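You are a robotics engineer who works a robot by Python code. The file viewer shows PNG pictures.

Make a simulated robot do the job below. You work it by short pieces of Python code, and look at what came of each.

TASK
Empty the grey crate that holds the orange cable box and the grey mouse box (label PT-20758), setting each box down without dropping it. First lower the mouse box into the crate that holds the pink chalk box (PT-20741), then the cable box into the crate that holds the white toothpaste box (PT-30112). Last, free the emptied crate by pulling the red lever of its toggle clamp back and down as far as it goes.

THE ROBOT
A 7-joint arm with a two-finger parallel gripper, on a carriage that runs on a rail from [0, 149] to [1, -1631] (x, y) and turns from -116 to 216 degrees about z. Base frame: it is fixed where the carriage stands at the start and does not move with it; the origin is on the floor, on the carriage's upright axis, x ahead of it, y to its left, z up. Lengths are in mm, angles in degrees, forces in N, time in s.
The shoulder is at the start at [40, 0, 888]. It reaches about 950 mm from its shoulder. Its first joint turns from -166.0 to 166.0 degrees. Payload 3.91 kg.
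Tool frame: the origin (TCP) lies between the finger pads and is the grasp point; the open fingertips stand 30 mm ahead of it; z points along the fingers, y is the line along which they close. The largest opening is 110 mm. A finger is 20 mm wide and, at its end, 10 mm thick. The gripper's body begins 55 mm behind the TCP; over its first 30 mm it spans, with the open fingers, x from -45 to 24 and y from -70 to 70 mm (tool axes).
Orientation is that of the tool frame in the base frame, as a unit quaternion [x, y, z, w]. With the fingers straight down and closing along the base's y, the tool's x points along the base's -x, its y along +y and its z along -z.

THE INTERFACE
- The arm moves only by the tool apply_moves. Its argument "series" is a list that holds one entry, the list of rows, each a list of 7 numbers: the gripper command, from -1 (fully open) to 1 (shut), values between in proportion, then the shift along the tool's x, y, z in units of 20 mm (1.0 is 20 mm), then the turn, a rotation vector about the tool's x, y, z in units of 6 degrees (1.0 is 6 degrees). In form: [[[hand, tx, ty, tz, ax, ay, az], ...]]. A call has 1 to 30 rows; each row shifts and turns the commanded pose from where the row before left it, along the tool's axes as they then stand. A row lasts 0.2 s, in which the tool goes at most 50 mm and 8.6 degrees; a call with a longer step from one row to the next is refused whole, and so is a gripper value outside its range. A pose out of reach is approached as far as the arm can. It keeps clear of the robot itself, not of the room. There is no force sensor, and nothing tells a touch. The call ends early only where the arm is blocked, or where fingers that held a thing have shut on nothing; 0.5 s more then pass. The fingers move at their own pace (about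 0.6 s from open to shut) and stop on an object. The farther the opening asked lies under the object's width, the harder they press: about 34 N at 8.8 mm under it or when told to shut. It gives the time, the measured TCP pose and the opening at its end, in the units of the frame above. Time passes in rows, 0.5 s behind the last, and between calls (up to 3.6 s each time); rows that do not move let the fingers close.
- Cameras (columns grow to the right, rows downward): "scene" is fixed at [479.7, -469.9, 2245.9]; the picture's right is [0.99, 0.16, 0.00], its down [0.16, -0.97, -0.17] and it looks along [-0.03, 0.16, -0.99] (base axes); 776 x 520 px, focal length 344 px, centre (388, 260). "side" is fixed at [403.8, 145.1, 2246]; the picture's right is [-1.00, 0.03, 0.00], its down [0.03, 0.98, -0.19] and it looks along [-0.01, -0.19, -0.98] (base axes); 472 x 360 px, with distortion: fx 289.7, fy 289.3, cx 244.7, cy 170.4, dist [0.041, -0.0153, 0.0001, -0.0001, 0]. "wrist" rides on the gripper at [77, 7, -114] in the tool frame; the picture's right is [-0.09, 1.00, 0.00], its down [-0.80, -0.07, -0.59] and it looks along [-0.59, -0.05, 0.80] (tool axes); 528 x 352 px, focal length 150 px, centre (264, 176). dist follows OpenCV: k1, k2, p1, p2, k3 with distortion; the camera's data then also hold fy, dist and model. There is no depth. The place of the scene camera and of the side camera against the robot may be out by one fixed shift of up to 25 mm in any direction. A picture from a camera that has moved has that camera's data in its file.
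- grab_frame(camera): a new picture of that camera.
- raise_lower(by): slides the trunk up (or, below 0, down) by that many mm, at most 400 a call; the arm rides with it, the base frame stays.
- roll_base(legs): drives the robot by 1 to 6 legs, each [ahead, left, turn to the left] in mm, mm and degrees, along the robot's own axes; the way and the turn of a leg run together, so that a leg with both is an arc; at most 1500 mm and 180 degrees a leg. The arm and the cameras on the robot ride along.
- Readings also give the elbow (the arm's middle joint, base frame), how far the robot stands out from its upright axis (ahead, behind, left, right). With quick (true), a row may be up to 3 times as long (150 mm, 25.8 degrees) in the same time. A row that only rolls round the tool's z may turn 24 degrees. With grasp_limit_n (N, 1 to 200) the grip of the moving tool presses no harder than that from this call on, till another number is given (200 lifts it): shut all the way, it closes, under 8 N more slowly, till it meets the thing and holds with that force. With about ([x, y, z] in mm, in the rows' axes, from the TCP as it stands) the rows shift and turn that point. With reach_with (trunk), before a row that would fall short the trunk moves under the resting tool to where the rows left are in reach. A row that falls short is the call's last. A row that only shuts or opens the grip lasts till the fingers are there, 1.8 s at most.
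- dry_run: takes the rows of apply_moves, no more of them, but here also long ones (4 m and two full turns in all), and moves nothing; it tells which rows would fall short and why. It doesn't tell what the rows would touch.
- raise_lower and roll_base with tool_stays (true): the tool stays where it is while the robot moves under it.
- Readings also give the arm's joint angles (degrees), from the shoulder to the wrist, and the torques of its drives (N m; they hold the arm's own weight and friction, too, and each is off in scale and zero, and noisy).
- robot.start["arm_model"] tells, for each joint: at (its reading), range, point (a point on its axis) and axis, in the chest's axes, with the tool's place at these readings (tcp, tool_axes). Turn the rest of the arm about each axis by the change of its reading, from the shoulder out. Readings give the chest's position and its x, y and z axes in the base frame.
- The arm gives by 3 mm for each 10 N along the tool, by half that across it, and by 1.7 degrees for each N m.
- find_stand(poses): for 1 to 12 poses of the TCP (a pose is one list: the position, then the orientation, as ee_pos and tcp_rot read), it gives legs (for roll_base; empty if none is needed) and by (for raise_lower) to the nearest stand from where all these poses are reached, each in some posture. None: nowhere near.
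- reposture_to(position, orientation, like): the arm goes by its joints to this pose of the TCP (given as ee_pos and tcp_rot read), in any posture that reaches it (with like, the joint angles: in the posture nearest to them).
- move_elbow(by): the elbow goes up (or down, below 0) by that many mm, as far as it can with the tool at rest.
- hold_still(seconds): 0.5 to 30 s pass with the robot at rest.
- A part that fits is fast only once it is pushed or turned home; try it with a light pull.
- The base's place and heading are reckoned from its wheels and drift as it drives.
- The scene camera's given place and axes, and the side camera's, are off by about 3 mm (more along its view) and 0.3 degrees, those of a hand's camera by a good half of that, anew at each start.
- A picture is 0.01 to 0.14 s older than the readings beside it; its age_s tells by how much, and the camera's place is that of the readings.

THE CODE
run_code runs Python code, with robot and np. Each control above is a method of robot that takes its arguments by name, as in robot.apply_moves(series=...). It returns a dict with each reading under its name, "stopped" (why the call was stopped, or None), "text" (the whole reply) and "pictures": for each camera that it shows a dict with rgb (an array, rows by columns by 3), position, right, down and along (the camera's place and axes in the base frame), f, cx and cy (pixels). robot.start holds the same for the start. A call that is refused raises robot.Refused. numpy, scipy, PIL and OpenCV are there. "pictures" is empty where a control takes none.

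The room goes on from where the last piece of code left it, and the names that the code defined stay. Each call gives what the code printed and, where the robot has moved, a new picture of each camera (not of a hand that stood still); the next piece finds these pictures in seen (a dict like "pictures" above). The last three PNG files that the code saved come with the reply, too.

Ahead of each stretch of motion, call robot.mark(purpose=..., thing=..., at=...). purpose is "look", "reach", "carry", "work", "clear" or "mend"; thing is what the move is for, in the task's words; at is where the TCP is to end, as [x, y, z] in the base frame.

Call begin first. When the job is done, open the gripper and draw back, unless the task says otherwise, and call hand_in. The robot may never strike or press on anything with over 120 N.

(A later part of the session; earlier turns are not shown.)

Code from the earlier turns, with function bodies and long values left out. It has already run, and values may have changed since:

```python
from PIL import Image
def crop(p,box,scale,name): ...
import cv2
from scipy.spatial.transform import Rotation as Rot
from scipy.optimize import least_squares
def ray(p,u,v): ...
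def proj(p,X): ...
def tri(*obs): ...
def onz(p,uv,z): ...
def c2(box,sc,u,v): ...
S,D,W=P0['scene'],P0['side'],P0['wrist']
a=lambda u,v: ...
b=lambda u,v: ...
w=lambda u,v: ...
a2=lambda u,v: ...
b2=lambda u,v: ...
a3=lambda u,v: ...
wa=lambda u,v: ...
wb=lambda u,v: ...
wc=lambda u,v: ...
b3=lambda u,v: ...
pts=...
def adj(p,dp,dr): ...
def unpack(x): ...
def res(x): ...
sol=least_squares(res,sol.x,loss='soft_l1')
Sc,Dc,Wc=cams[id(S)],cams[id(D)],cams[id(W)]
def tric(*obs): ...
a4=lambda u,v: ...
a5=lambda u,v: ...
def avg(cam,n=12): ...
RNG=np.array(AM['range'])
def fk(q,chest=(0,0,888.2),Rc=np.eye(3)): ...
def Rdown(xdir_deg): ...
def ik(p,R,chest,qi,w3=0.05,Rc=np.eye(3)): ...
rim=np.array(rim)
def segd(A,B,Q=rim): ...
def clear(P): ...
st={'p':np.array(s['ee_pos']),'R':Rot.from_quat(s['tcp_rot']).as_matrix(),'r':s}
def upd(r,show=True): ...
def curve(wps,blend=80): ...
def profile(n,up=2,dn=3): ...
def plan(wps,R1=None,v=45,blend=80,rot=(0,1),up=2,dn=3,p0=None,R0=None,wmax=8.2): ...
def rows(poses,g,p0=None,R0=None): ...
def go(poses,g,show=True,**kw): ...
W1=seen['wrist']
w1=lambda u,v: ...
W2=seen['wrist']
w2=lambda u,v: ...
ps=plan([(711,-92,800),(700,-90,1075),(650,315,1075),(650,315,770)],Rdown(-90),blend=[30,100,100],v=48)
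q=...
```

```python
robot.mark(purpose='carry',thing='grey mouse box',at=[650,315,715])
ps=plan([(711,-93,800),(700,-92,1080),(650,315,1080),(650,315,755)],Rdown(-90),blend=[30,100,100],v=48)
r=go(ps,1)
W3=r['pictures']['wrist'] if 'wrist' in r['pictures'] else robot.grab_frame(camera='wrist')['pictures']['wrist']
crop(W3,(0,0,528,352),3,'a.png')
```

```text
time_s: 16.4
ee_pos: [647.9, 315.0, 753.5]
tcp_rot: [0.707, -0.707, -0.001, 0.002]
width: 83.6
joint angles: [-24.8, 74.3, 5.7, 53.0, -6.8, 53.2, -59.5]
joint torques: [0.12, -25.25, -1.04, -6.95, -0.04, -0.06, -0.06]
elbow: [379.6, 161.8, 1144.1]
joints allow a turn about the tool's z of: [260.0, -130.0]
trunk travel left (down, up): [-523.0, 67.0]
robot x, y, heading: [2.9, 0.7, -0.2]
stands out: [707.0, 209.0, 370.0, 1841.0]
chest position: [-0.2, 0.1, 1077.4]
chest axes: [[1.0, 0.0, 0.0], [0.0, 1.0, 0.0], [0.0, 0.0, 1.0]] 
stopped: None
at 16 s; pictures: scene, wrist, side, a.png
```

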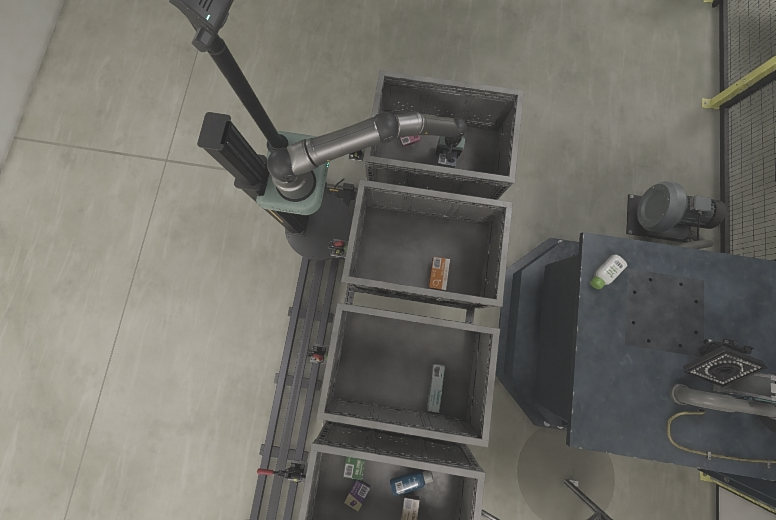

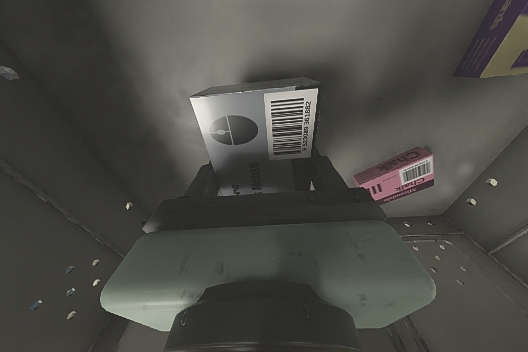

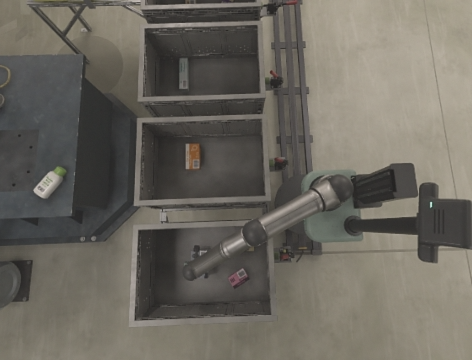

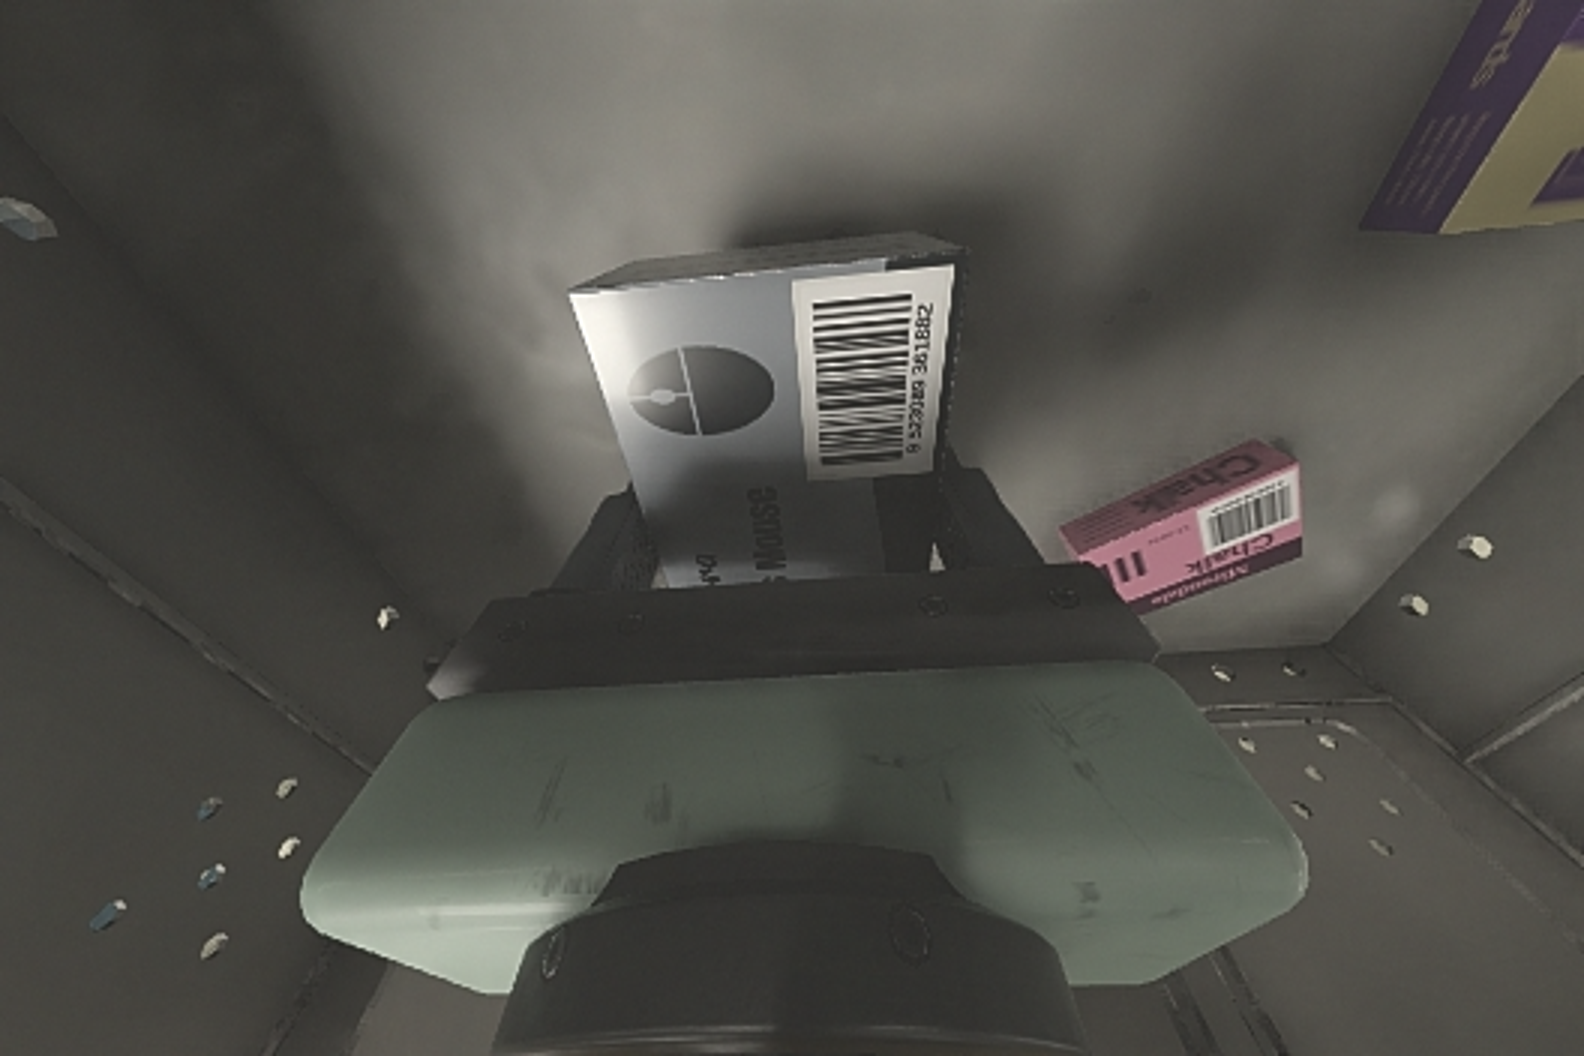

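```python
ps=plan([st['p']+[0,0,-41]],v=14,up=0,dn=3)
r=go(ps,1)
```

```text
time_s: 17.8
ee_pos: [648.0, 314.4, 716.0]
tcp_rot: [-0.707, 0.707, 0.0, -0.001]
width: 83.6
joint angles: [-25.0, 78.8, 5.6, 50.0, -7.1, 51.4, -59.5]
joint torques: [0.02, -20.05, -0.96, -5.15, -0.05, 0.45, 0.1]
elbow: [384.4, 163.1, 1113.8]
joints allow a turn about the tool's z of: [250.0, -130.0]
trunk travel left (down, up): [-523.0, 67.0]
robot x, y, heading: [2.9, 0.7, -0.2]
stands out: [706.0, 209.0, 370.0, 1841.0]
chest position: [-0.5, -0.2, 1078.1]
chest axes: [[1.0, 0.0, 0.0003], [0.0, 1.0, 0.0002], [-0.0003, -0.0002, 1.0]] 
stopped: None
at 18 s; pictures: scene, wrist, side
```

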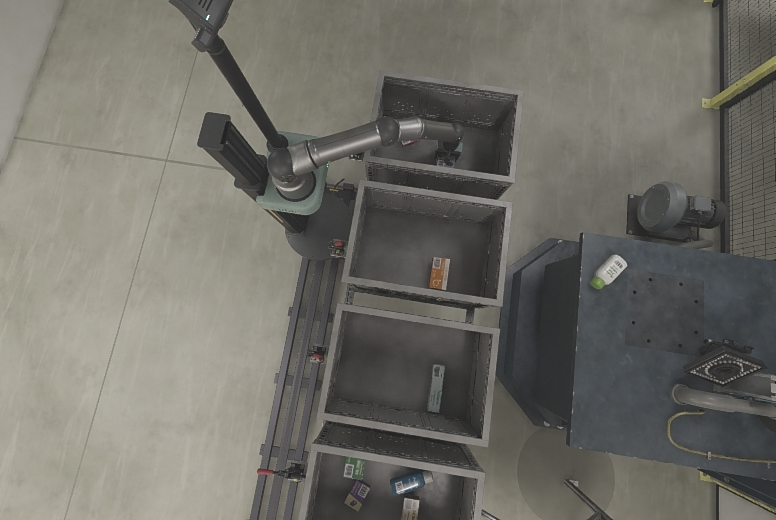

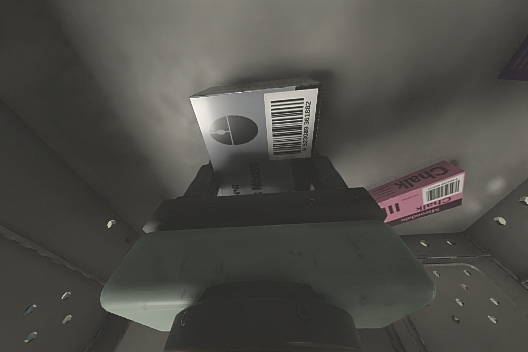

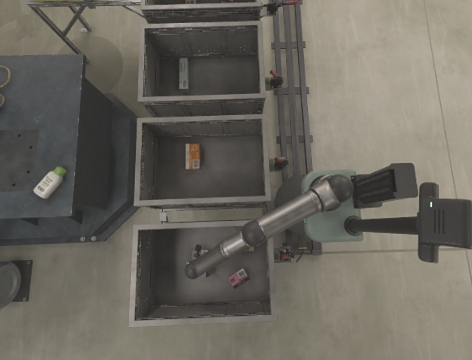

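```python
robot.mark(purpose='clear',thing='grey mouse box',at=[648,315,716])
r=upd(robot.apply_moves(series=[[[-1,0,0,0,0,0,0]]]),False);print(r['width'],r['ee_pos'])
assert r['width']>105
robot.mark(purpose='reach',thing='orange cable box',at=[690,-244,711])
p=st['p']
ps=plan([(p[0],p[1],1070),(690,-230,1070),(690,-243,810)],blend=[100,100],v=42)
n=len(ps);i0=next(i for i,(q_,_) in enumerate(ps) if q_[2]>775)+1
u=np.r_[np.zeros(i0),profile(n-i0,1,1)]
ps=[(q_,Rdown(270-180*x)) for (q_,_),x in zip(ps,u)]
print(n,i0,np.diff(u).max()*180)
assert np.diff(u).max()*180<8.4
r=go(ps,-1)
W4=r['pictures']['wrist'];crop(W4,(180,0,380,200),6,'a.png')
```

```text
109.9 [645.8, 314.6, 712.3]
29 3 7.200000000000006
time_s: 24.7
ee_pos: [693.7, -243.0, 810.3]
tcp_rot: [0.707, 0.707, -0.004, 0.001]
width: 109.9
joint angles: [8.6, 72.9, -28.3, 51.3, 30.4, 61.9, 56.7]
joint torques: [0.45, -23.66, -3.94, -6.71, -0.18, 0.03, -0.06]
elbow: [406.6, -73.1, 1157.8]
joints allow a turn about the tool's z of: [120.0, -250.0]
trunk travel left (down, up): [-523.0, 67.0]
robot x, y, heading: [2.9, 0.7, -0.2]
stands out: [764.0, 209.0, 360.0, 1841.0]
chest position: [-0.7, 0.1, 1077.9]
chest axes: [[1.0, 0.0, -0.0001], [0.0, 1.0, 0.0001], [0.0001, -0.0001, 1.0]] 
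stopped: None
Traceback (most recent call last):
  File "code17", line 14, in <module>
    W4=r['pictures']['wrist'];crop(W4,(180,0,380,200),6,'a.png')
       ~~~~~~~~~~~~~^^^^^^^^^
KeyError: 'wrist'
at 25 s; pictures: scene, wrist, side
```

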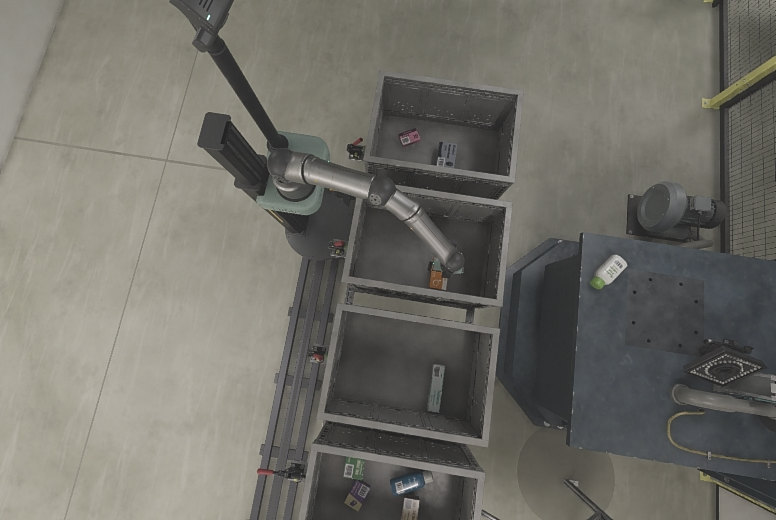

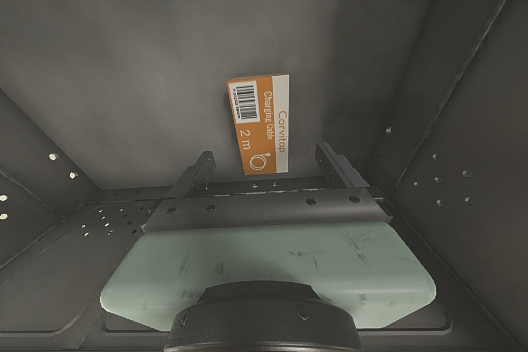

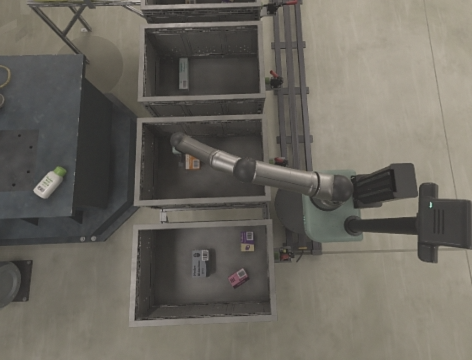

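```python
W4=seen['wrist'];crop(W4,(180,40,380,200),6,'a.png')
def ikq3(p,R,chest,qi,q3):
    def f(q):
        P,Rq=fk(q,chest);return np.r_[P[-1]-p,Rot.from_matrix(Rq@R.T).as_rotvec()*300,.3*(q[2]-q3)]
    r=least_squares(f,qi,bounds=(RNG[:,0],RNG[:,1]));return r.x
for q3 in(-20,-28,-40,-50):
    q=ikq3(np.array([692,-244,710.]),Rdown(90),(0,0,1077),np.array(st['r']['joint angles']),q3)
    P,_=fk(q,(0,0,1077));print(q,P[3],clear(P),segd(P[1],P[1]+(P[2]-P[1])*380/114),segd(P[5],P[5]+(P[4]-P[5])*360/245))
```

```text
[ 13.2  83.1 -20.   43.8  24.2  56.   60.2] [ 408.5  -99.6 1087.5] [120, 113] 143.75961807296284 112.84583487442733
[ 10.4  84.3 -28.   43.8  33.6  57.6  56.9] [ 411.9  -86.5 1081.5] [115, 113] 138.05100709961704 112.84533658695541
[  6.6  86.8 -40.   43.8  47.4  60.7  52.7] [ 415.6  -68.2 1069. ] [106, 113] 126.54128042786662 112.84470721803727
[  3.9  89.6 -50.   43.8  58.5  63.9  49.9] [ 417.3  -54.8 1055.5] [96, 113] 114.04206699568678 112.84430611805304
at 25 s; pictures: a.png
```

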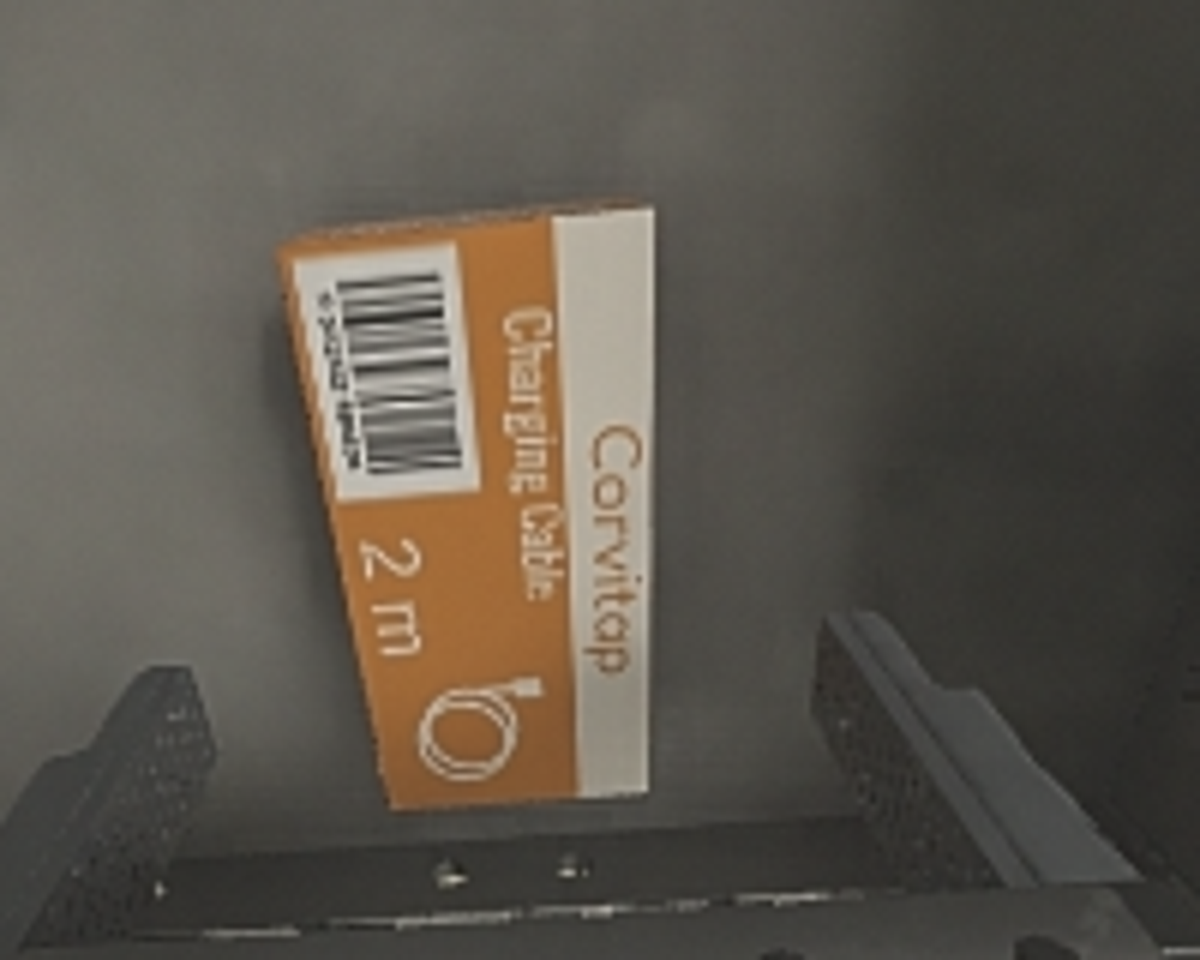

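```python
C=np.array([onz(W4,c2((180,40),6,*uv),715) for uv in[(277,251),(655,207),(648,793),(390,810)]]);print(C,C.mean(0))
c=C.mean(0);assert abs(c[0]-690)<8 and abs(c[1]+244)<8
dd=(C[0]+C[1]-C[2]-C[3]);hd=np.degrees(np.arctan2(dd[1],dd[0]));print(hd);assert abs(hd-90)<3
robot.mark(purpose='reach',thing='orange cable box',at=[float(c[0]),float(c[1]),711])
ps=plan([(c[0],c[1],770),(c[0],c[1],711)],Rdown(hd),v=28,blend=25,up=1,dn=2)
ps=ps+[ps[-1]]*2
r=go(ps,[-1]*(len(ps)-1)+[1],grasp_limit_n=20)
grasp2=st['p'].copy()
```

```text
[[ 652.  -178.2  715. ]
 [ 726.5 -177.2  715. ]
 [ 726.7 -316.4  715. ]
 [ 652.3 -316.5  715. ]] [ 689.4 -247.1  715. ]
90.1018756703787
time_s: 27.7
ee_pos: [689.3, -245.8, 713.0]
tcp_rot: [0.706, 0.708, 0.003, 0.0]
width: 73.6
joint angles: [11.2, 83.3, -25.8, 45.0, 31.5, 56.6, 56.7]
joint torques: [0.3, -24.46, -3.65, -5.64, -0.01, -0.01, 0.04]
elbow: [410.2, -91.9, 1089.6]
joints allow a turn about the tool's z of: [120.0, -250.0]
trunk travel left (down, up): [-523.0, 67.0]
robot x, y, heading: [2.9, 0.7, -0.2]
stands out: [746.0, 209.0, 360.0, 1841.0]
chest position: [-0.8, 0.2, 1077.9]
chest axes: [[1.0, 0.0, 0.0], [0.0, 1.0, 0.0], [0.0, 0.0, 1.0]] 
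stopped: None
at 28 s; pictures: scene, wrist, side
```

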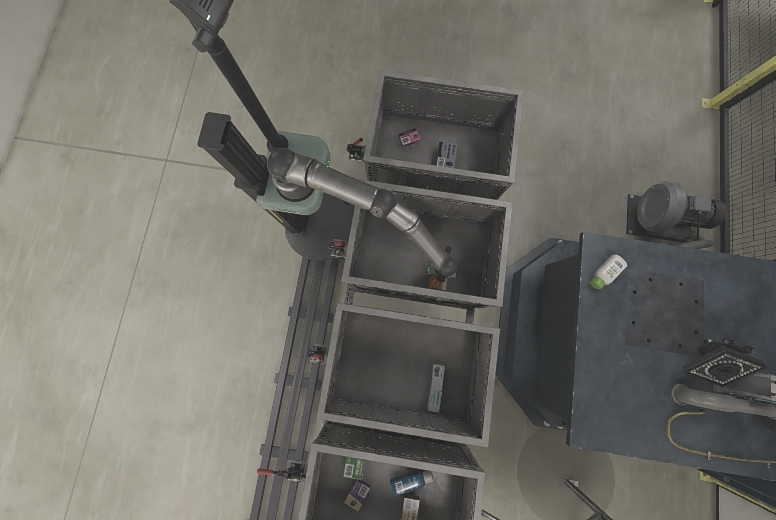

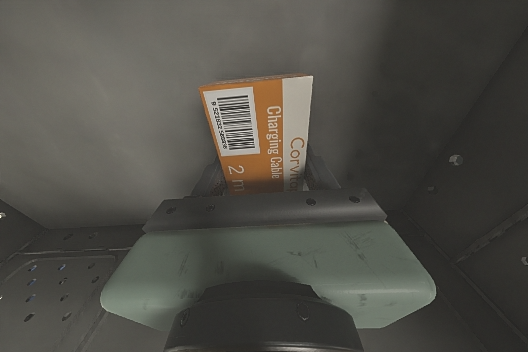

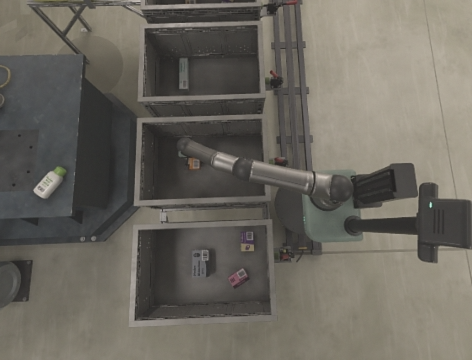

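```python
W5=seen['wrist']
def Rpsi(psi):
    c_,s_=np.cos(np.radians(psi)),np.sin(np.radians(psi))
    z=-np.array([c_,0,s_]);y=np.array([0,1.,0]);return np.c_[np.cross(y,z),y,z]
PIV=np.array([178,-194,705.])
def lev(th,r=92): return PIV+r*np.array([np.cos(np.radians(th)),0,np.sin(np.radians(th))])
for yb in(-560,-650,-750):
  for H in(1077,850):
    q=np.array([-70,50,0,80,0,50,70.]);print('yb',yb,'H',H)
    for th,psi in[(54,110),(90,146),(168,150),(168,170),(168,190),(168,224)]:
        q,e=ik(lev(th),Rpsi(psi),(0,yb,H),q);P,_=fk(q,(0,yb,H));print('  ',th,psi,q,round(e,1),P[3],clear(P))
```

```text
yb -560 H 1077
   54 110 [-71.6  44.4  -0.1 126.7 -83.3  19.  153.5] 0.0 [ 132.3 -282.  1321.9] [286, 141]
   90 146 [-121.4   59.3  -27.8  126.1  -68.3   32.9  172. ] 0.1 [-124.2 -257.6 1242.4] [286, 300]
   168 150 [-127.9   70.3  -18.8  114.9  -54.2   42.9  172. ] 0.0 [-177.7 -260.8 1171.2] [286, 415]
   168 170 [-131.9   80.9  -19.2  105.5  -49.6   61.7  172. ] 0.0 [-205.1 -268.2 1101.9] [286, 456]
   168 190 [-132.4   91.8  -19.5   95.1  -48.2   81.   172. ] 0.0 [-206.1 -272.  1029.6] [286, 475]
   168 224 [-125.6  108.4  -20.3   77.7  -53.5  114.6  172. ] 0.0 [-152.7 -268.4  923.3] [286, 451]
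yb -560 H 850
   54 110 [-71.6  12.   -0.  125.8 -30.5  39.7  94.9] 0.0 [  76.7 -449.6 1213.7] [250, 141]
   90 146 [-95.   17.5   0.  131.6 -67.1  63.7 145.2] 0.0 [  26.9 -410.4 1201.1] [267, 291]
   168 150 [-109.5   31.8    0.   128.7  -61.7   68.   160.1] 0.0 [ -37.4 -341.1 1153.1] [283, 366]
   168 170 [-112.8   42.6   -0.   125.4  -65.7   84.8  168.9] 0.0 [ -70.6 -297.1 1103.9] [287, 388]
   168 190 [-122.7   54.6  -10.8  121.4  -64.2   94.1  172. ] 0.0 [-132.9 -277.5 1040.1] [287, 431]
   168 224 [-133.5   77.1  -28.2  114.4  -59.8  105.8  172. ] 0.0 [-207.4 -273.9  902.2] [287, 490]
yb -650 H 1077
   54 110 [-75.2  49.2  -0.2 110.6 -53.6  24.1 125.3] 0.0 [ 120.  -348.2 1296.8] [286, 141]
   90 146 [-94.1  56.8  -0.  110.1 -77.5  57.9 164.5] 0.0 [  16.1 -312.3 1253.5] [286, 294]
   168 150 [-105.8   69.7    0.    99.5  -68.6   63.5  168.4] 0.0 [ -60.9 -294.5 1173.1] [286, 380]
   168 170 [-108.7   79.8   -0.    90.1  -69.9   83.4  170.3] 0.0 [ -81.8 -289.4 1107.3] [286, 396]
   168 190 [-108.7   90.5   -0.    79.2  -73.3  103.1  170. ] 0.0 [ -81.5 -290.4 1035.8] [286, 389]
   168 224 [-123.   113.2  -30.2   59.3  -57.6  115.   154.9] 0.0 [-127.2 -357.5  897.4] [286, 435]
yb -650 H 850
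   54 110 [-75.1  22.5  -0.  109.8 -27.5  45.7  94.1] 0.0 [  86.5 -475.6 1186.5] [245, 141]
   90 146 [-94.   26.9  -0.  115.1 -64.7  66.1 137.8] 0.0 [  25.6 -444.9 1171.8] [268, 291]
   168 150 [-105.9   38.6    0.   112.4  -61.7   71.2  150.5] 0.0 [ -32.9 -393.4 1123.2] [284, 360]
   168 170 [-108.7   47.9   -0.   109.4  -69.    87.8  158.5] 0.0 [ -58.3 -359.  1076.9] [287, 375]
   168 190 [-108.7   57.5   -0.   105.6  -74.9  104.9  163.5] 0.0 [ -69.1 -327.  1022. ] [287, 376]
   168 224 [-122.3   76.1  -23.5   99.   -72.4  115.   162.9] 0.0 [-148.5 -323.   907.9] [287, 451]
yb -750 H 1077
   54 110 [-77.7  57.1  -0.1  89.5 -36.1  34.4 107.9] 0.0 [ 112.3 -418.3 1251.7] [286, 141]
   90 146 [-93.3  63.4  -0.1  89.  -70.   61.7 148.3] 0.0 [  19.2 -393.9 1213.1] [286, 293]
   168 150 [-103.1   75.9    0.    77.8  -64.8   68.8  152.5] 0.0 [ -45.7 -382.1 1132.6] [286, 369]
   168 170 [-105.5   86.2   -0.    67.1  -71.7   87.8  154.4] 0.0 [ -61.9 -382.2 1064.4] [286, 376]
   168 190 [-105.5   98.1   -0.    53.2  -81.2  106.2  151.2] 0.0 [ -59.  -392.6  986. ] [286, 363]
   168 224 [-114.6  118.   -37.9   35.7  -65.8  115.   136.9] 21.5 [ -72.6 -448.   872.3] [286, 387]
yb -750 H 850
   54 110 [-77.7  34.9  -0.   88.7 -24.2  54.5  91.5] 0.0 [  93.1 -507.2 1139.9] [238, 141]
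   90 146 [-93.3  38.2  -0.   94.  -61.6  70.1 128.1] 0.0 [  24.7 -485.7 1125.2] [269, 290]
   168 150 [-103.1   48.1    0.    91.3  -60.6   75.4  139.1] 0.0 [ -29.9 -449.9 1075.5] [285, 350]
   168 170 [-105.5   56.1   -0.    88.3  -71.6   90.7  145.9] 0.0 [ -49.9 -425.6 1030.3] [287, 360]
   168 190 [-105.5   64.7   -0.    84.4  -81.8  106.5  149. ] 0.0 [ -56.  -403.3  978. ] [287, 361]
   168 224 [-117.2   81.8  -25.9   77.3  -81.3  115.   146.5] 0.0 [-119.6 -403.7  870.4] [287, 434]
at 28 s; pictures: none, as the robot has not moved
```

```python
robot.mark(purpose='carry',thing='orange cable box',at=[560,-655,712])
p=st['p']
ps=plan([(p[0]-3,p[1]+2,790),(560,-240,1075)],Rdown(90),blend=50,v=48)
r=go(ps,1)
assert 70<r['width']<77 and r['ee_pos'][2]>1060 and not r['stopped']
r=upd(robot.roll_base(legs=[[0,-415,0]]))
assert not r['stopped']
r=upd(robot.roll_base(legs=[[0,-285,0]],tool_stays=True))
```

```text
time_s: 30.3
ee_pos: [558.0, -240.7, 1073.2]
tcp_rot: [0.706, 0.708, 0.001, -0.001]
width: 73.0
joint angles: [1.7, 34.8, -35.5, 82.3, 20.8, 69.5, 50.2]
joint torques: [0.09, -17.13, -3.88, -7.32, -0.12, 0.08, -0.06]
elbow: [278.6, -30.0, 1374.7]
joints allow a turn about the tool's z of: [140.0, -270.0]
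trunk travel left (down, up): [-523.0, 67.0]
robot x, y, heading: [2.9, 0.7, -0.2]
stands out: [615.0, 209.0, 360.0, 1841.0]
chest position: [-0.9, 0.2, 1077.9]
chest axes: [[1.0, 0.0, 0.0001], [0.0, 1.0, 0.0], [-0.0001, 0.0, 1.0]] 
stopped: None
time_s: 32.7
ee_pos: [561.5, -658.7, 1072.7]
tcp_rot: [0.705, 0.709, 0.001, 0.0]
width: 73.0
joint angles: [1.7, 34.9, -35.4, 82.2, 20.8, 69.6, 50.2]
joint torques: [-0.63, -17.25, -3.68, -6.93, -0.02, -0.01, -0.05]
elbow: [282.6, -445.6, 1372.7]
trunk travel left (down, up): [-522.0, 68.0]
robot x, y, heading: [-0.1, -414.2, 0.2]
stands out: [616.0, 209.0, 778.0, 1423.0]
chest position: [0.4, -419.2, 1075.8]
chest axes: [[1.0, 0.003, 0.0], [-0.003, 1.0, 0.0007], [0.0, -0.0007, 1.0]] 
stopped: None
time_s: 39.1
ee_pos: [560.7, -660.9, 1073.3]
tcp_rot: [0.705, 0.709, 0.001, -0.001]
width: 73.0
joint angles: [-28.9, 26.3, -32.2, 94.1, 15.3, 64.1, 82.3]
joint torques: [0.0, -14.94, -3.52, -7.46, -0.13, -0.01, -0.02]
elbow: [223.6, -629.5, 1402.9]
trunk travel left (down, up): [-522.0, 68.0]
robot x, y, heading: [4.3, -706.5, 0.1]
stands out: [617.0, 209.0, 1065.0, 1135.0]
chest position: [1.3, -705.6, 1077.8]
chest axes: [[1.0, 0.0014, 0.0], [-0.0014, 1.0, -0.0001], [0.0, 0.0001, 1.0]] 
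stopped: None
at 39 s; pictures: scene, wrist, side
```

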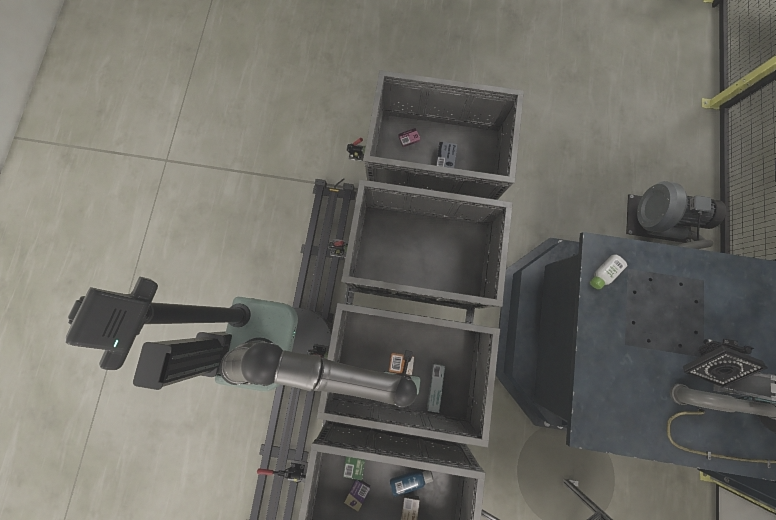

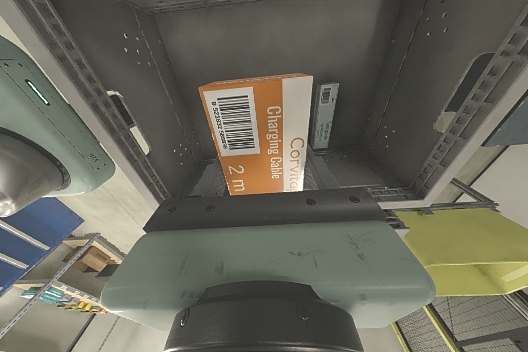

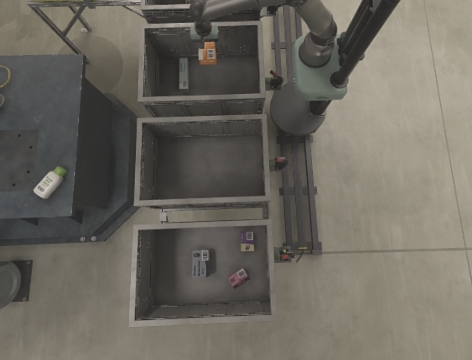

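```python
W6=seen['wrist']
p=st['p']
robot.mark(purpose='carry',thing='orange cable box',at=[570,-661,712])
ps=plan([(570,p[1],752)],Rdown(90),v=48)
r=go(ps,1)
W7=robot.grab_frame(camera='wrist')['pictures']['wrist'];crop(W7,(180,40,440,220),5,'a.png')
```

```text
time_s: 41.5
ee_pos: [570.7, -659.9, 753.7]
tcp_rot: [0.705, 0.709, 0.001, -0.001]
width: 73.0
joint angles: [-17.8, 57.2, -17.4, 97.5, 30.3, 30.1, 71.0]
joint torques: [0.26, -20.42, -3.5, -4.37, 0.03, -0.05, -0.03]
elbow: [367.0, -612.4, 1252.9]
joints allow a turn about the tool's z of: [120.0, -310.0]
trunk travel left (down, up): [-522.0, 68.0]
robot x, y, heading: [4.3, -706.6, 0.1]
stands out: [626.0, 209.0, 1065.0, 1135.0]
chest position: [1.1, -705.7, 1077.8]
chest axes: [[1.0, 0.0014, 0.0001], [-0.0014, 1.0, 0.0], [-0.0001, 0.0, 1.0]] 
stopped: None
at 41 s; pictures: scene, wrist, side, a.png
```

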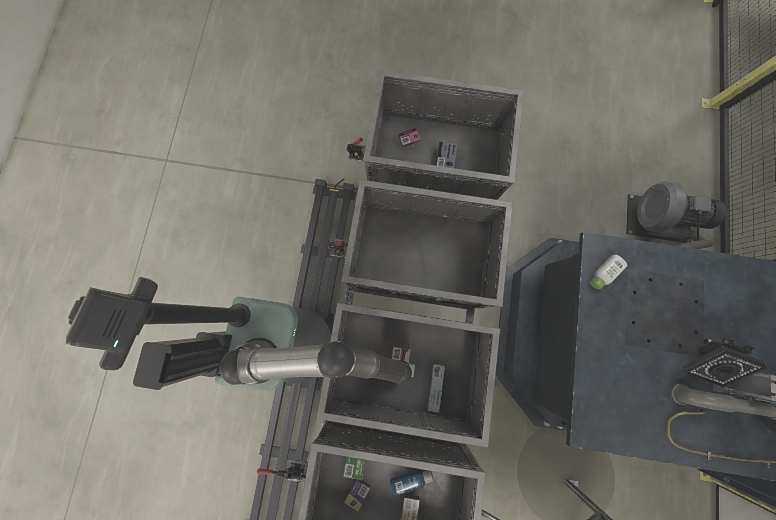

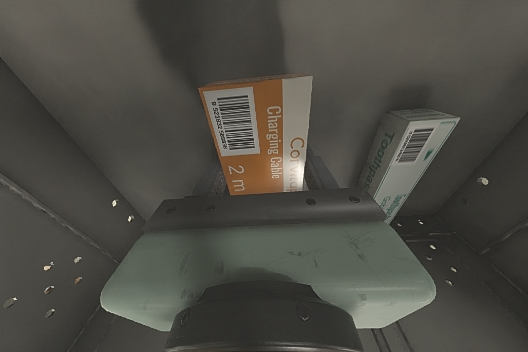

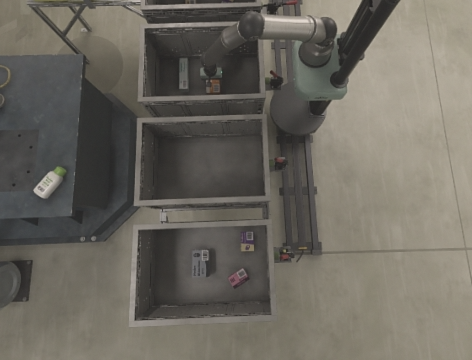

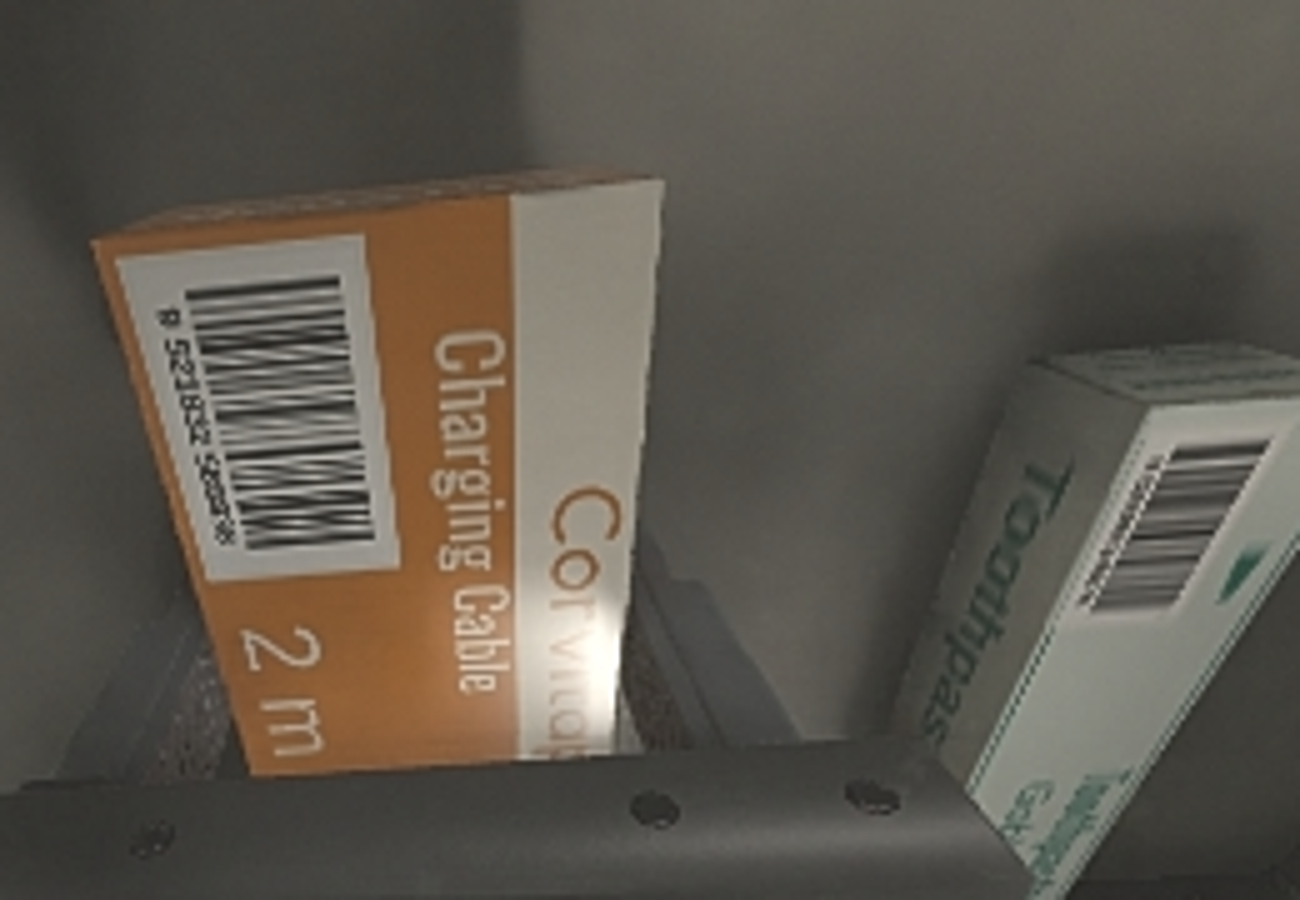

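```python
ps=plan([st['p']+[0,0,-42.5]],v=14,up=0,dn=3)
r=go(ps,1)
```

```text
time_s: 42.7
ee_pos: [569.4, -662.1, 712.3]
tcp_rot: [0.705, 0.709, 0.003, -0.001]
width: 73.0
joint angles: [-16.0, 62.1, -15.4, 95.3, 31.6, 26.9, 69.8]
joint torques: [0.12, -20.12, -3.24, -3.63, 0.02, 0.08, 0.02]
elbow: [382.5, -618.9, 1222.1]
joints allow a turn about the tool's z of: [120.0, -310.0]
trunk travel left (down, up): [-522.0, 68.0]
robot x, y, heading: [4.3, -706.6, 0.1]
stands out: [626.0, 209.0, 1065.0, 1135.0]
chest position: [1.1, -705.7, 1077.8]
chest axes: [[1.0, 0.0014, 0.0002], [-0.0014, 1.0, 0.0], [-0.0002, 0.0, 1.0]] 
stopped: None
at 43 s; pictures: scene, wrist, side
```

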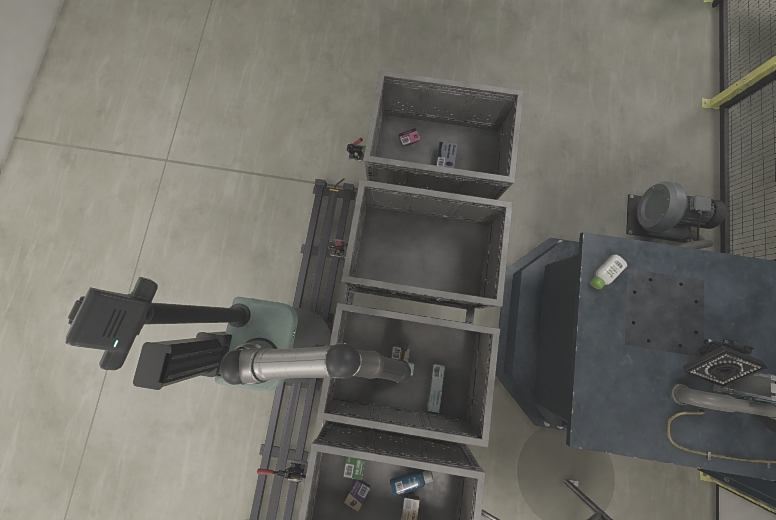

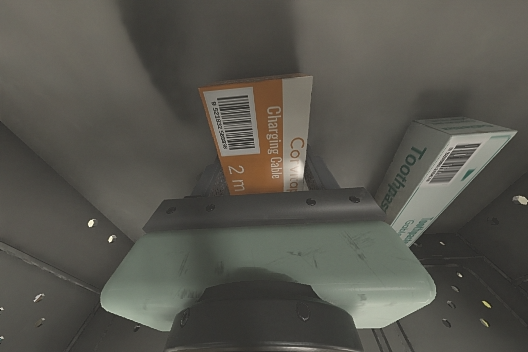

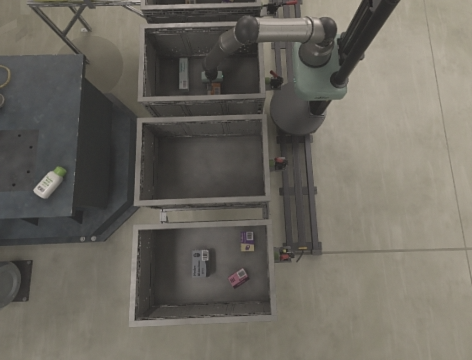

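```python
W8=seen['wrist']
g=lambda p:cv2.cvtColor(p['rgb'][70:185,195:320],cv2.COLOR_RGB2GRAY).astype(np.float32)
print(cv2.phaseCorrelate(g(W5),g(W7)),cv2.phaseCorrelate(g(W5),g(W8)))
# refit with box corners known from the close wrist pictures
known={'o_n+':(652.2,-175.5,715),'o_n-':(652.3,-315.5,715),'g_n-':(670,-161.5,722)}
pts['o_f+']=([a(751,493),b(453,474)],0);known['o_f+']=(726.8,-175,715)
pts['o_f-']=([a(732,651),b(453,322)],0);known['o_f-']=(726.8,-315.5,715)
pts['g_f+']=([a(799,346),b(422,631)],0);known['g_f+']=(751.7,-33,722)
pts['g_f-']=([a(781,487),b(423,483)],0);known['g_f-']=(751.6,-163.3,722)
names=list(pts)
def res2(x):
    _,_,X=unpack(x)
    return np.r_[res(x),np.concatenate([(X[names.index(n)]-v)/1.5 for n,v in known.items()])]
x0=np.r_[sol.x[:22],np.concatenate([tri(*pts[n][0])[0] for n in names])]
sol=least_squares(res2,x0,loss='soft_l1');cams,zr,X=unpack(sol.x)
Sc,Dc,Wc=cams[id(S)],cams[id(D)],cams[id(W)]
print(zr,sol.cost,X[0],X[3])
wd=lambda u,v:(W,c2((0,45),11,u,v))
print('lever top',tric(a4(915,230),b(1002,417),wa(487,315)))
print('lever red bottom',tric(a4(850,245),wa(467,208)))
print('tooth lever top',tric(a3(403,340),b3(910,432),wb(703,348)))
print('tooth lever bot',tric(a3(372,328),b3(940,458),wb(717,243)))
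print('pink lever top',tric(a2(186,478),b2(1037,343),wc(785,435)))
print('pink lever bot',tric(a2(143,508),b2(1068,338),wc(703,305)))
print('open lever tip',tric(a5(172,437),b3(1062,12),wd(75,130)))
print('open lever red start',tric(a5(396,450),b3(1000,18),wd(330,372)))
print('open pivot?',tric(a5(585,430),wd(570,568)),'link pin',tric(a5(495,440),wd(455,472)))
def ony(p,uv,y):
    o,d=ray(p,*uv);return o+d*(y-o[1])/d[1]
for uv in[(575,205),(635,255),(650,165)]: print('pin',ony(Wc,wc(*uv)[1],282))
def rect(p,y,x0=40,x1=320,z0=640,z1=830,k=4):
    xs,zs=np.meshgrid(np.arange(x0,x1,1/k),np.arange(z1,z0,-1/k))
    uv=proj(p,np.c_[xs.ravel(),np.full(xs.size,y),zs.ravel()]).reshape(*xs.shape,2).astype(np.float32)-.5
    im=cv2.remap(p['rgb'],uv[...,0],uv[...,1],cv2.INTER_CUBIC);im=(255*(im/255.)**.65).astype(np.uint8)
    for x in range(x0,x1,20):
        for z in range(z0,z1,20): cv2.circle(im,((x-x0)*k,(z1-z)*k),2,(0,255,255),-1)
        cv2.putText(im,str(x),((x-x0)*k,14),0,.5,(0,0,255),1)
    for z in range(z0,z1,20): cv2.putText(im,str(z),(2,(z1-z)*k),0,.5,(0,0,255),1)
    return im
yp=tric(a2(186,478),b2(1037,343),wc(785,435))[0][1];yq=tric(a5(396,450),b3(1000,18),wd(330,372))[0][1]
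Image.fromarray(rect(Wc,yp)).save('a.png');Image.fromarray(rect(Wc,yq)).save('b.png');Image.fromarray(rect(Sc,yq)).save('c.png')
```

```text
((0.6723945655902313, 0.10657807850907375), 0.6510053707122803) ((0.640153132253559, 0.12813691491727042), 0.7116572531382243)
968.1494376494389 20.613586596446662 [301.   31.6 968.4] [ 300.9 -369.7  968.2]
lever top (array([ 246.6, -192.7,  795.5]), [0.5, 2.7, 2.6])
lever red bottom (array([ 211.7, -195.2,  751.6]), [0.6, 0.6])
tooth lever top (array([ 248.6, -673.5,  800.7]), [0.7, 0.9, 1.2])
tooth lever bot (array([ 213.5, -675.9,  748.4]), [1.3, 1.6, 0.3])
pink lever top (array([246.5, 288. , 797.7]), [2.4, 2.7, 0.3])
pink lever bot (array([212.3, 287.8, 749.7]), [3.5, 2.0, 1.8])
open lever tip (array([   67.8, -1157.9,   724.1]), [1.6, 1.0, 1.7])
open lever red start (array([  128.1, -1157. ,   715.8]), [1.1, 2.2, 1.2])
open pivot? (array([  182.6, -1145.3,   706.1]), [2.9, 2.9]) link pin (array([  155.7, -1151.7,   708.9]), [0.7, 0.7])
pin [183.3 282.  698. ]
pin [198.1 282.  727.2]
pin [173.5 282.  715.6]
at 43 s; pictures: a.png, b.png, c.png
```

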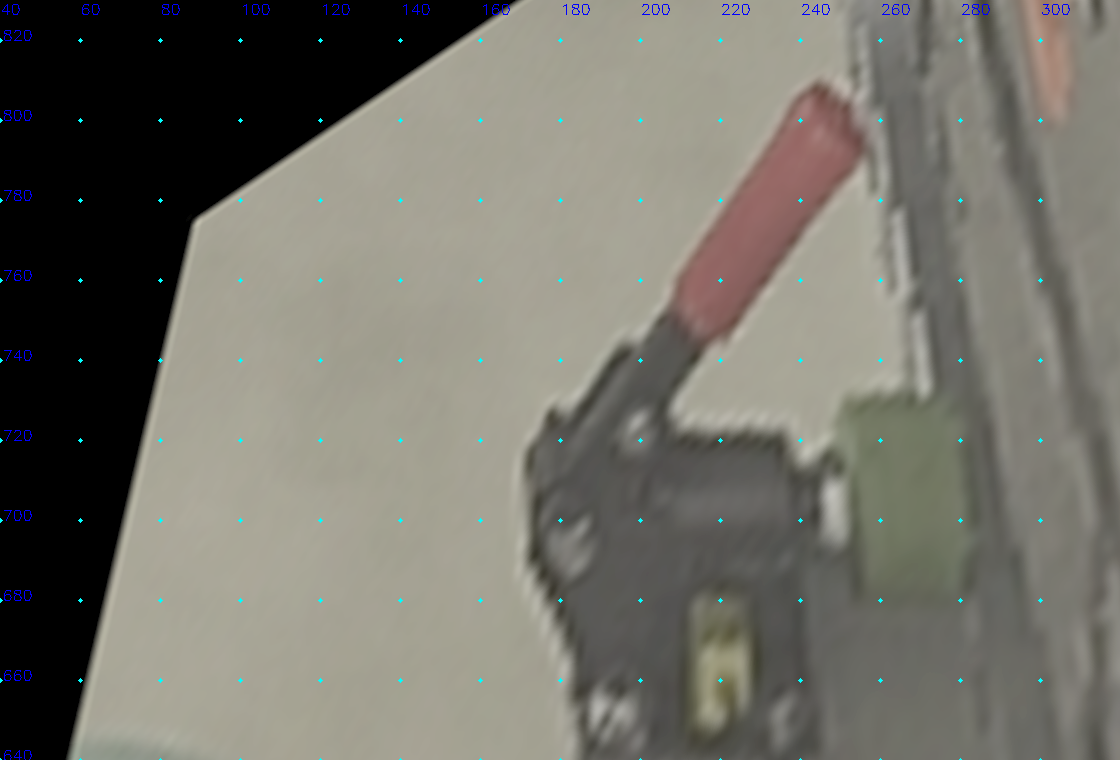

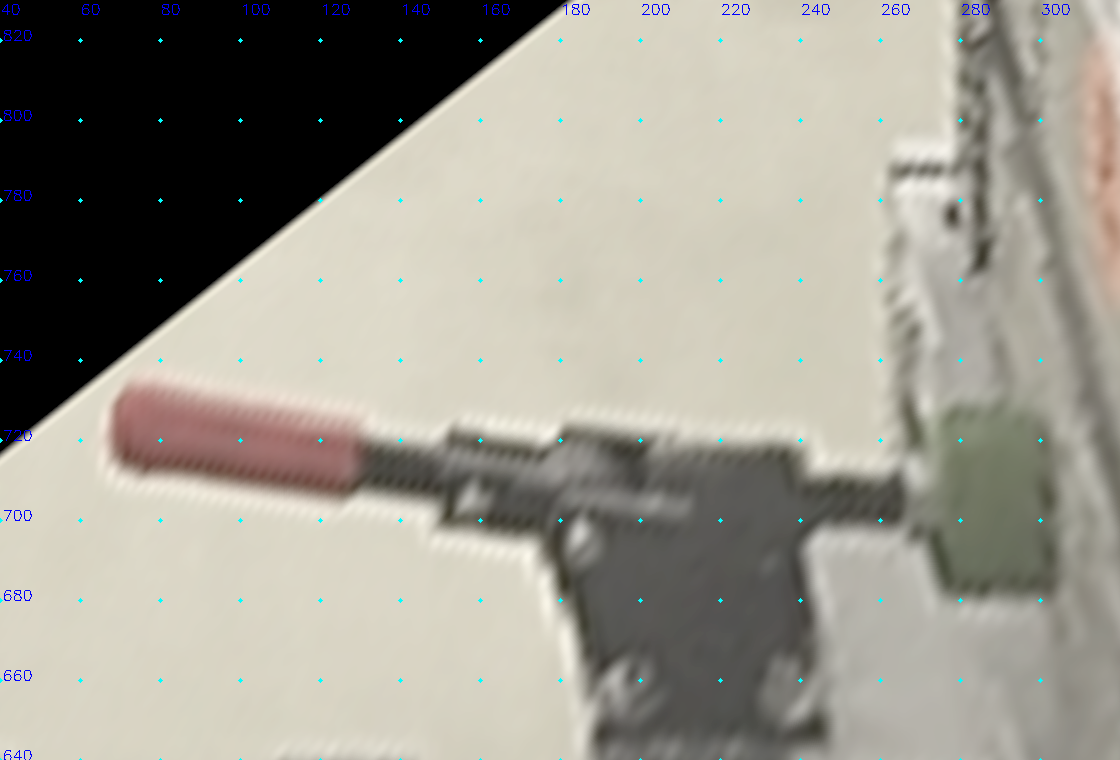

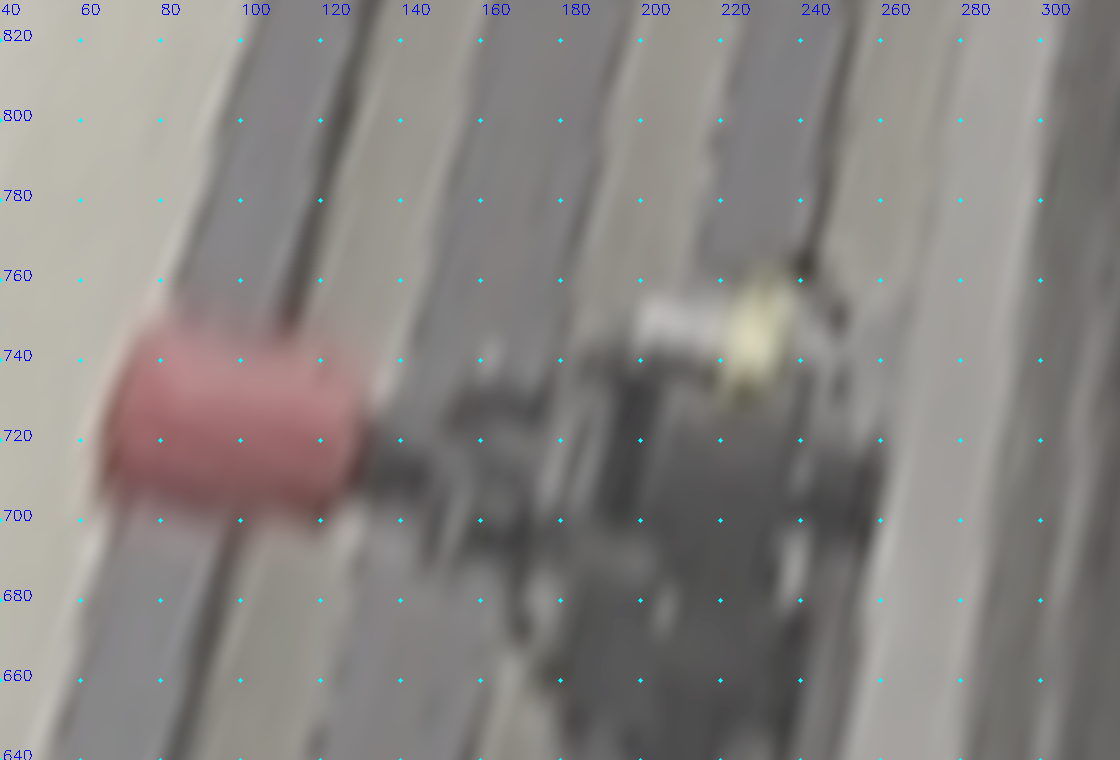

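```python
PIV=np.array([182.5,-195,708.])
PSI0=112
hv=lambda a_:np.array([np.cos(np.radians(a_)),0,np.sin(np.radians(a_))])
pre=lev(53.5,95)+105*hv(PSI0);print(pre)
p=st['p']
ps=plan([(p[0],p[1],1065),(165,-200,1065),pre],Rpsi(PSI0),blend=[110,90],v=48,rot=(.12,.85))
print(len(ps))
q=np.array(st['r']['joint angles']);ch=np.array(st['r']['chest position'])
hand=np.array([(x,y,z) for x in(-10,10) for y in(-65,65) for z in(30,0,-30)]+[(x,y,z) for x in(-45,30) for y in(-75,0,75) for z in(-55,-85,-120)]+[(101,7,-114)])
for p_,R in ps:
    q,e=ik(p_,R,ch,q);P,_=fk(q,ch);H_=hand@R.T+p_
    print(p_,q,round(e),clear(P),round(np.linalg.norm(H_[:,None]-rim[None],axis=2).min()))
print(robot.dry_run(series=[rows(ps,-1)])['text'])
```

```text
[ 199.7 -195.   881.7]
25
[ 569.4 -662.1  728.2] [-4.8 58.5 -0.2 96.6  1.1 24.7 93.3] 0 [216, 167] 151
[ 569.4 -662.1  760. ] [-4.6 54.5 -0.  98.3  0.7 27.  93.7] 0 [228, 169] 127
[ 569.4 -662.1  807.8] [ -4.6  48.6  -0.  100.1   0.6  31.1  93.8] 0 [245, 175] 98
[ 569.4 -662.1  855.5] [ -4.7  43.    0.  101.1  -0.1  35.4  92.8] 0 [258, 195] 88
[ 569.4 -662.1  903.2] [ -5.1  37.5   0.  101.8  -1.7  39.2  89.2] 0 [268, 225] 100
[ 569.4 -662.1  950.9] [ -5.5  32.4   0.  101.6  -3.   43.5  85. ] 0 [276, 260] 118
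[ 565.8 -658.   998.2] [ -6.4  27.4   0.  101.2  -4.1  47.7  80.9] 0 [281, 295] 140
[ 550.3 -640.2 1038.9] [ -8.9  22.1   0.  102.4  -5.2  50.8  78.5] 0 [284, 318] 142
[ 522.7 -608.7 1060.7] [-13.5  17.2   0.  106.   -6.7  51.2  78.6] 0 [285, 323] 120
[ 491.5 -573.1 1065. ] [-19.3  13.7   0.  110.4  -8.6  49.8  80.1] 0 [285, 314] 94
[ 460.  -537.1 1065. ] [-25.5  11.1   0.  114.1 -10.8  48.4  82.5] 0 [285, 305] 76
[ 428.6 -501.2 1065. ] [-32.3   9.2   0.  116.8 -13.1  47.6  85.4] 0 [285, 301] 74
[ 397.2 -465.3 1065. ] [-39.4   8.2   0.  118.4 -15.5  47.4  88.7] 0 [285, 299] 70
[ 365.7 -429.4 1065. ] [-46.6   7.9   0.  119.  -17.7  47.8  91.9] 0 [285, 300] 64
[ 334.3 -393.5 1065. ] [-53.8   8.4   0.  118.5 -19.8  48.6  94.8] 0 [285, 298] 64
[ 302.9 -357.6 1065. ] [-60.7   9.8   0.  117.  -21.6  49.8  97.1] 0 [285, 302] 73
[ 271.5 -321.6 1065. ] [-67.1  11.8   0.  114.5 -23.1  51.3  98.7] 0 [285, 310] 73
[ 240.  -285.7 1065. ] [-73.   14.4   0.  111.1 -24.3  53.1  99.4] 0 [285, 321] 83
[ 208.9 -249.7 1063.1] [-78.3  17.8   0.  106.9 -25.4  54.9  99.3] 0 [285, 334] 101
[ 183.8 -216.  1042.5] [-82.3  22.7   0.  103.4 -27.1  54.2  99.1] 0 [285, 332] 112
[ 178.6 -199.5  999. ] [-83.2  28.1  -0.  102.6 -28.9  50.3 102.1] 0 [285, 301] 104
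[ 186.4 -196.9  952. ] [-82.3  32.8  -0.  103.6 -31.6  45.1 105.2] 0 [285, 262] 103
[ 193.  -196.   916.9] [-81.6  36.6  -0.  103.9 -34.1  41.4 107.9] 0 [285, 235] 91
[ 197.5 -195.3  893.4] [-81.1  39.2  -0.  103.7 -35.9  39.2 109.7] 0 [285, 218] 85
[ 199.7 -195.   881.7] [-80.9  40.6  -0.  103.6 -36.8  38.1 110.7] 0 [285, 209] 84
every row is in reach
at 43 s; pictures: scene, wrist, side
```

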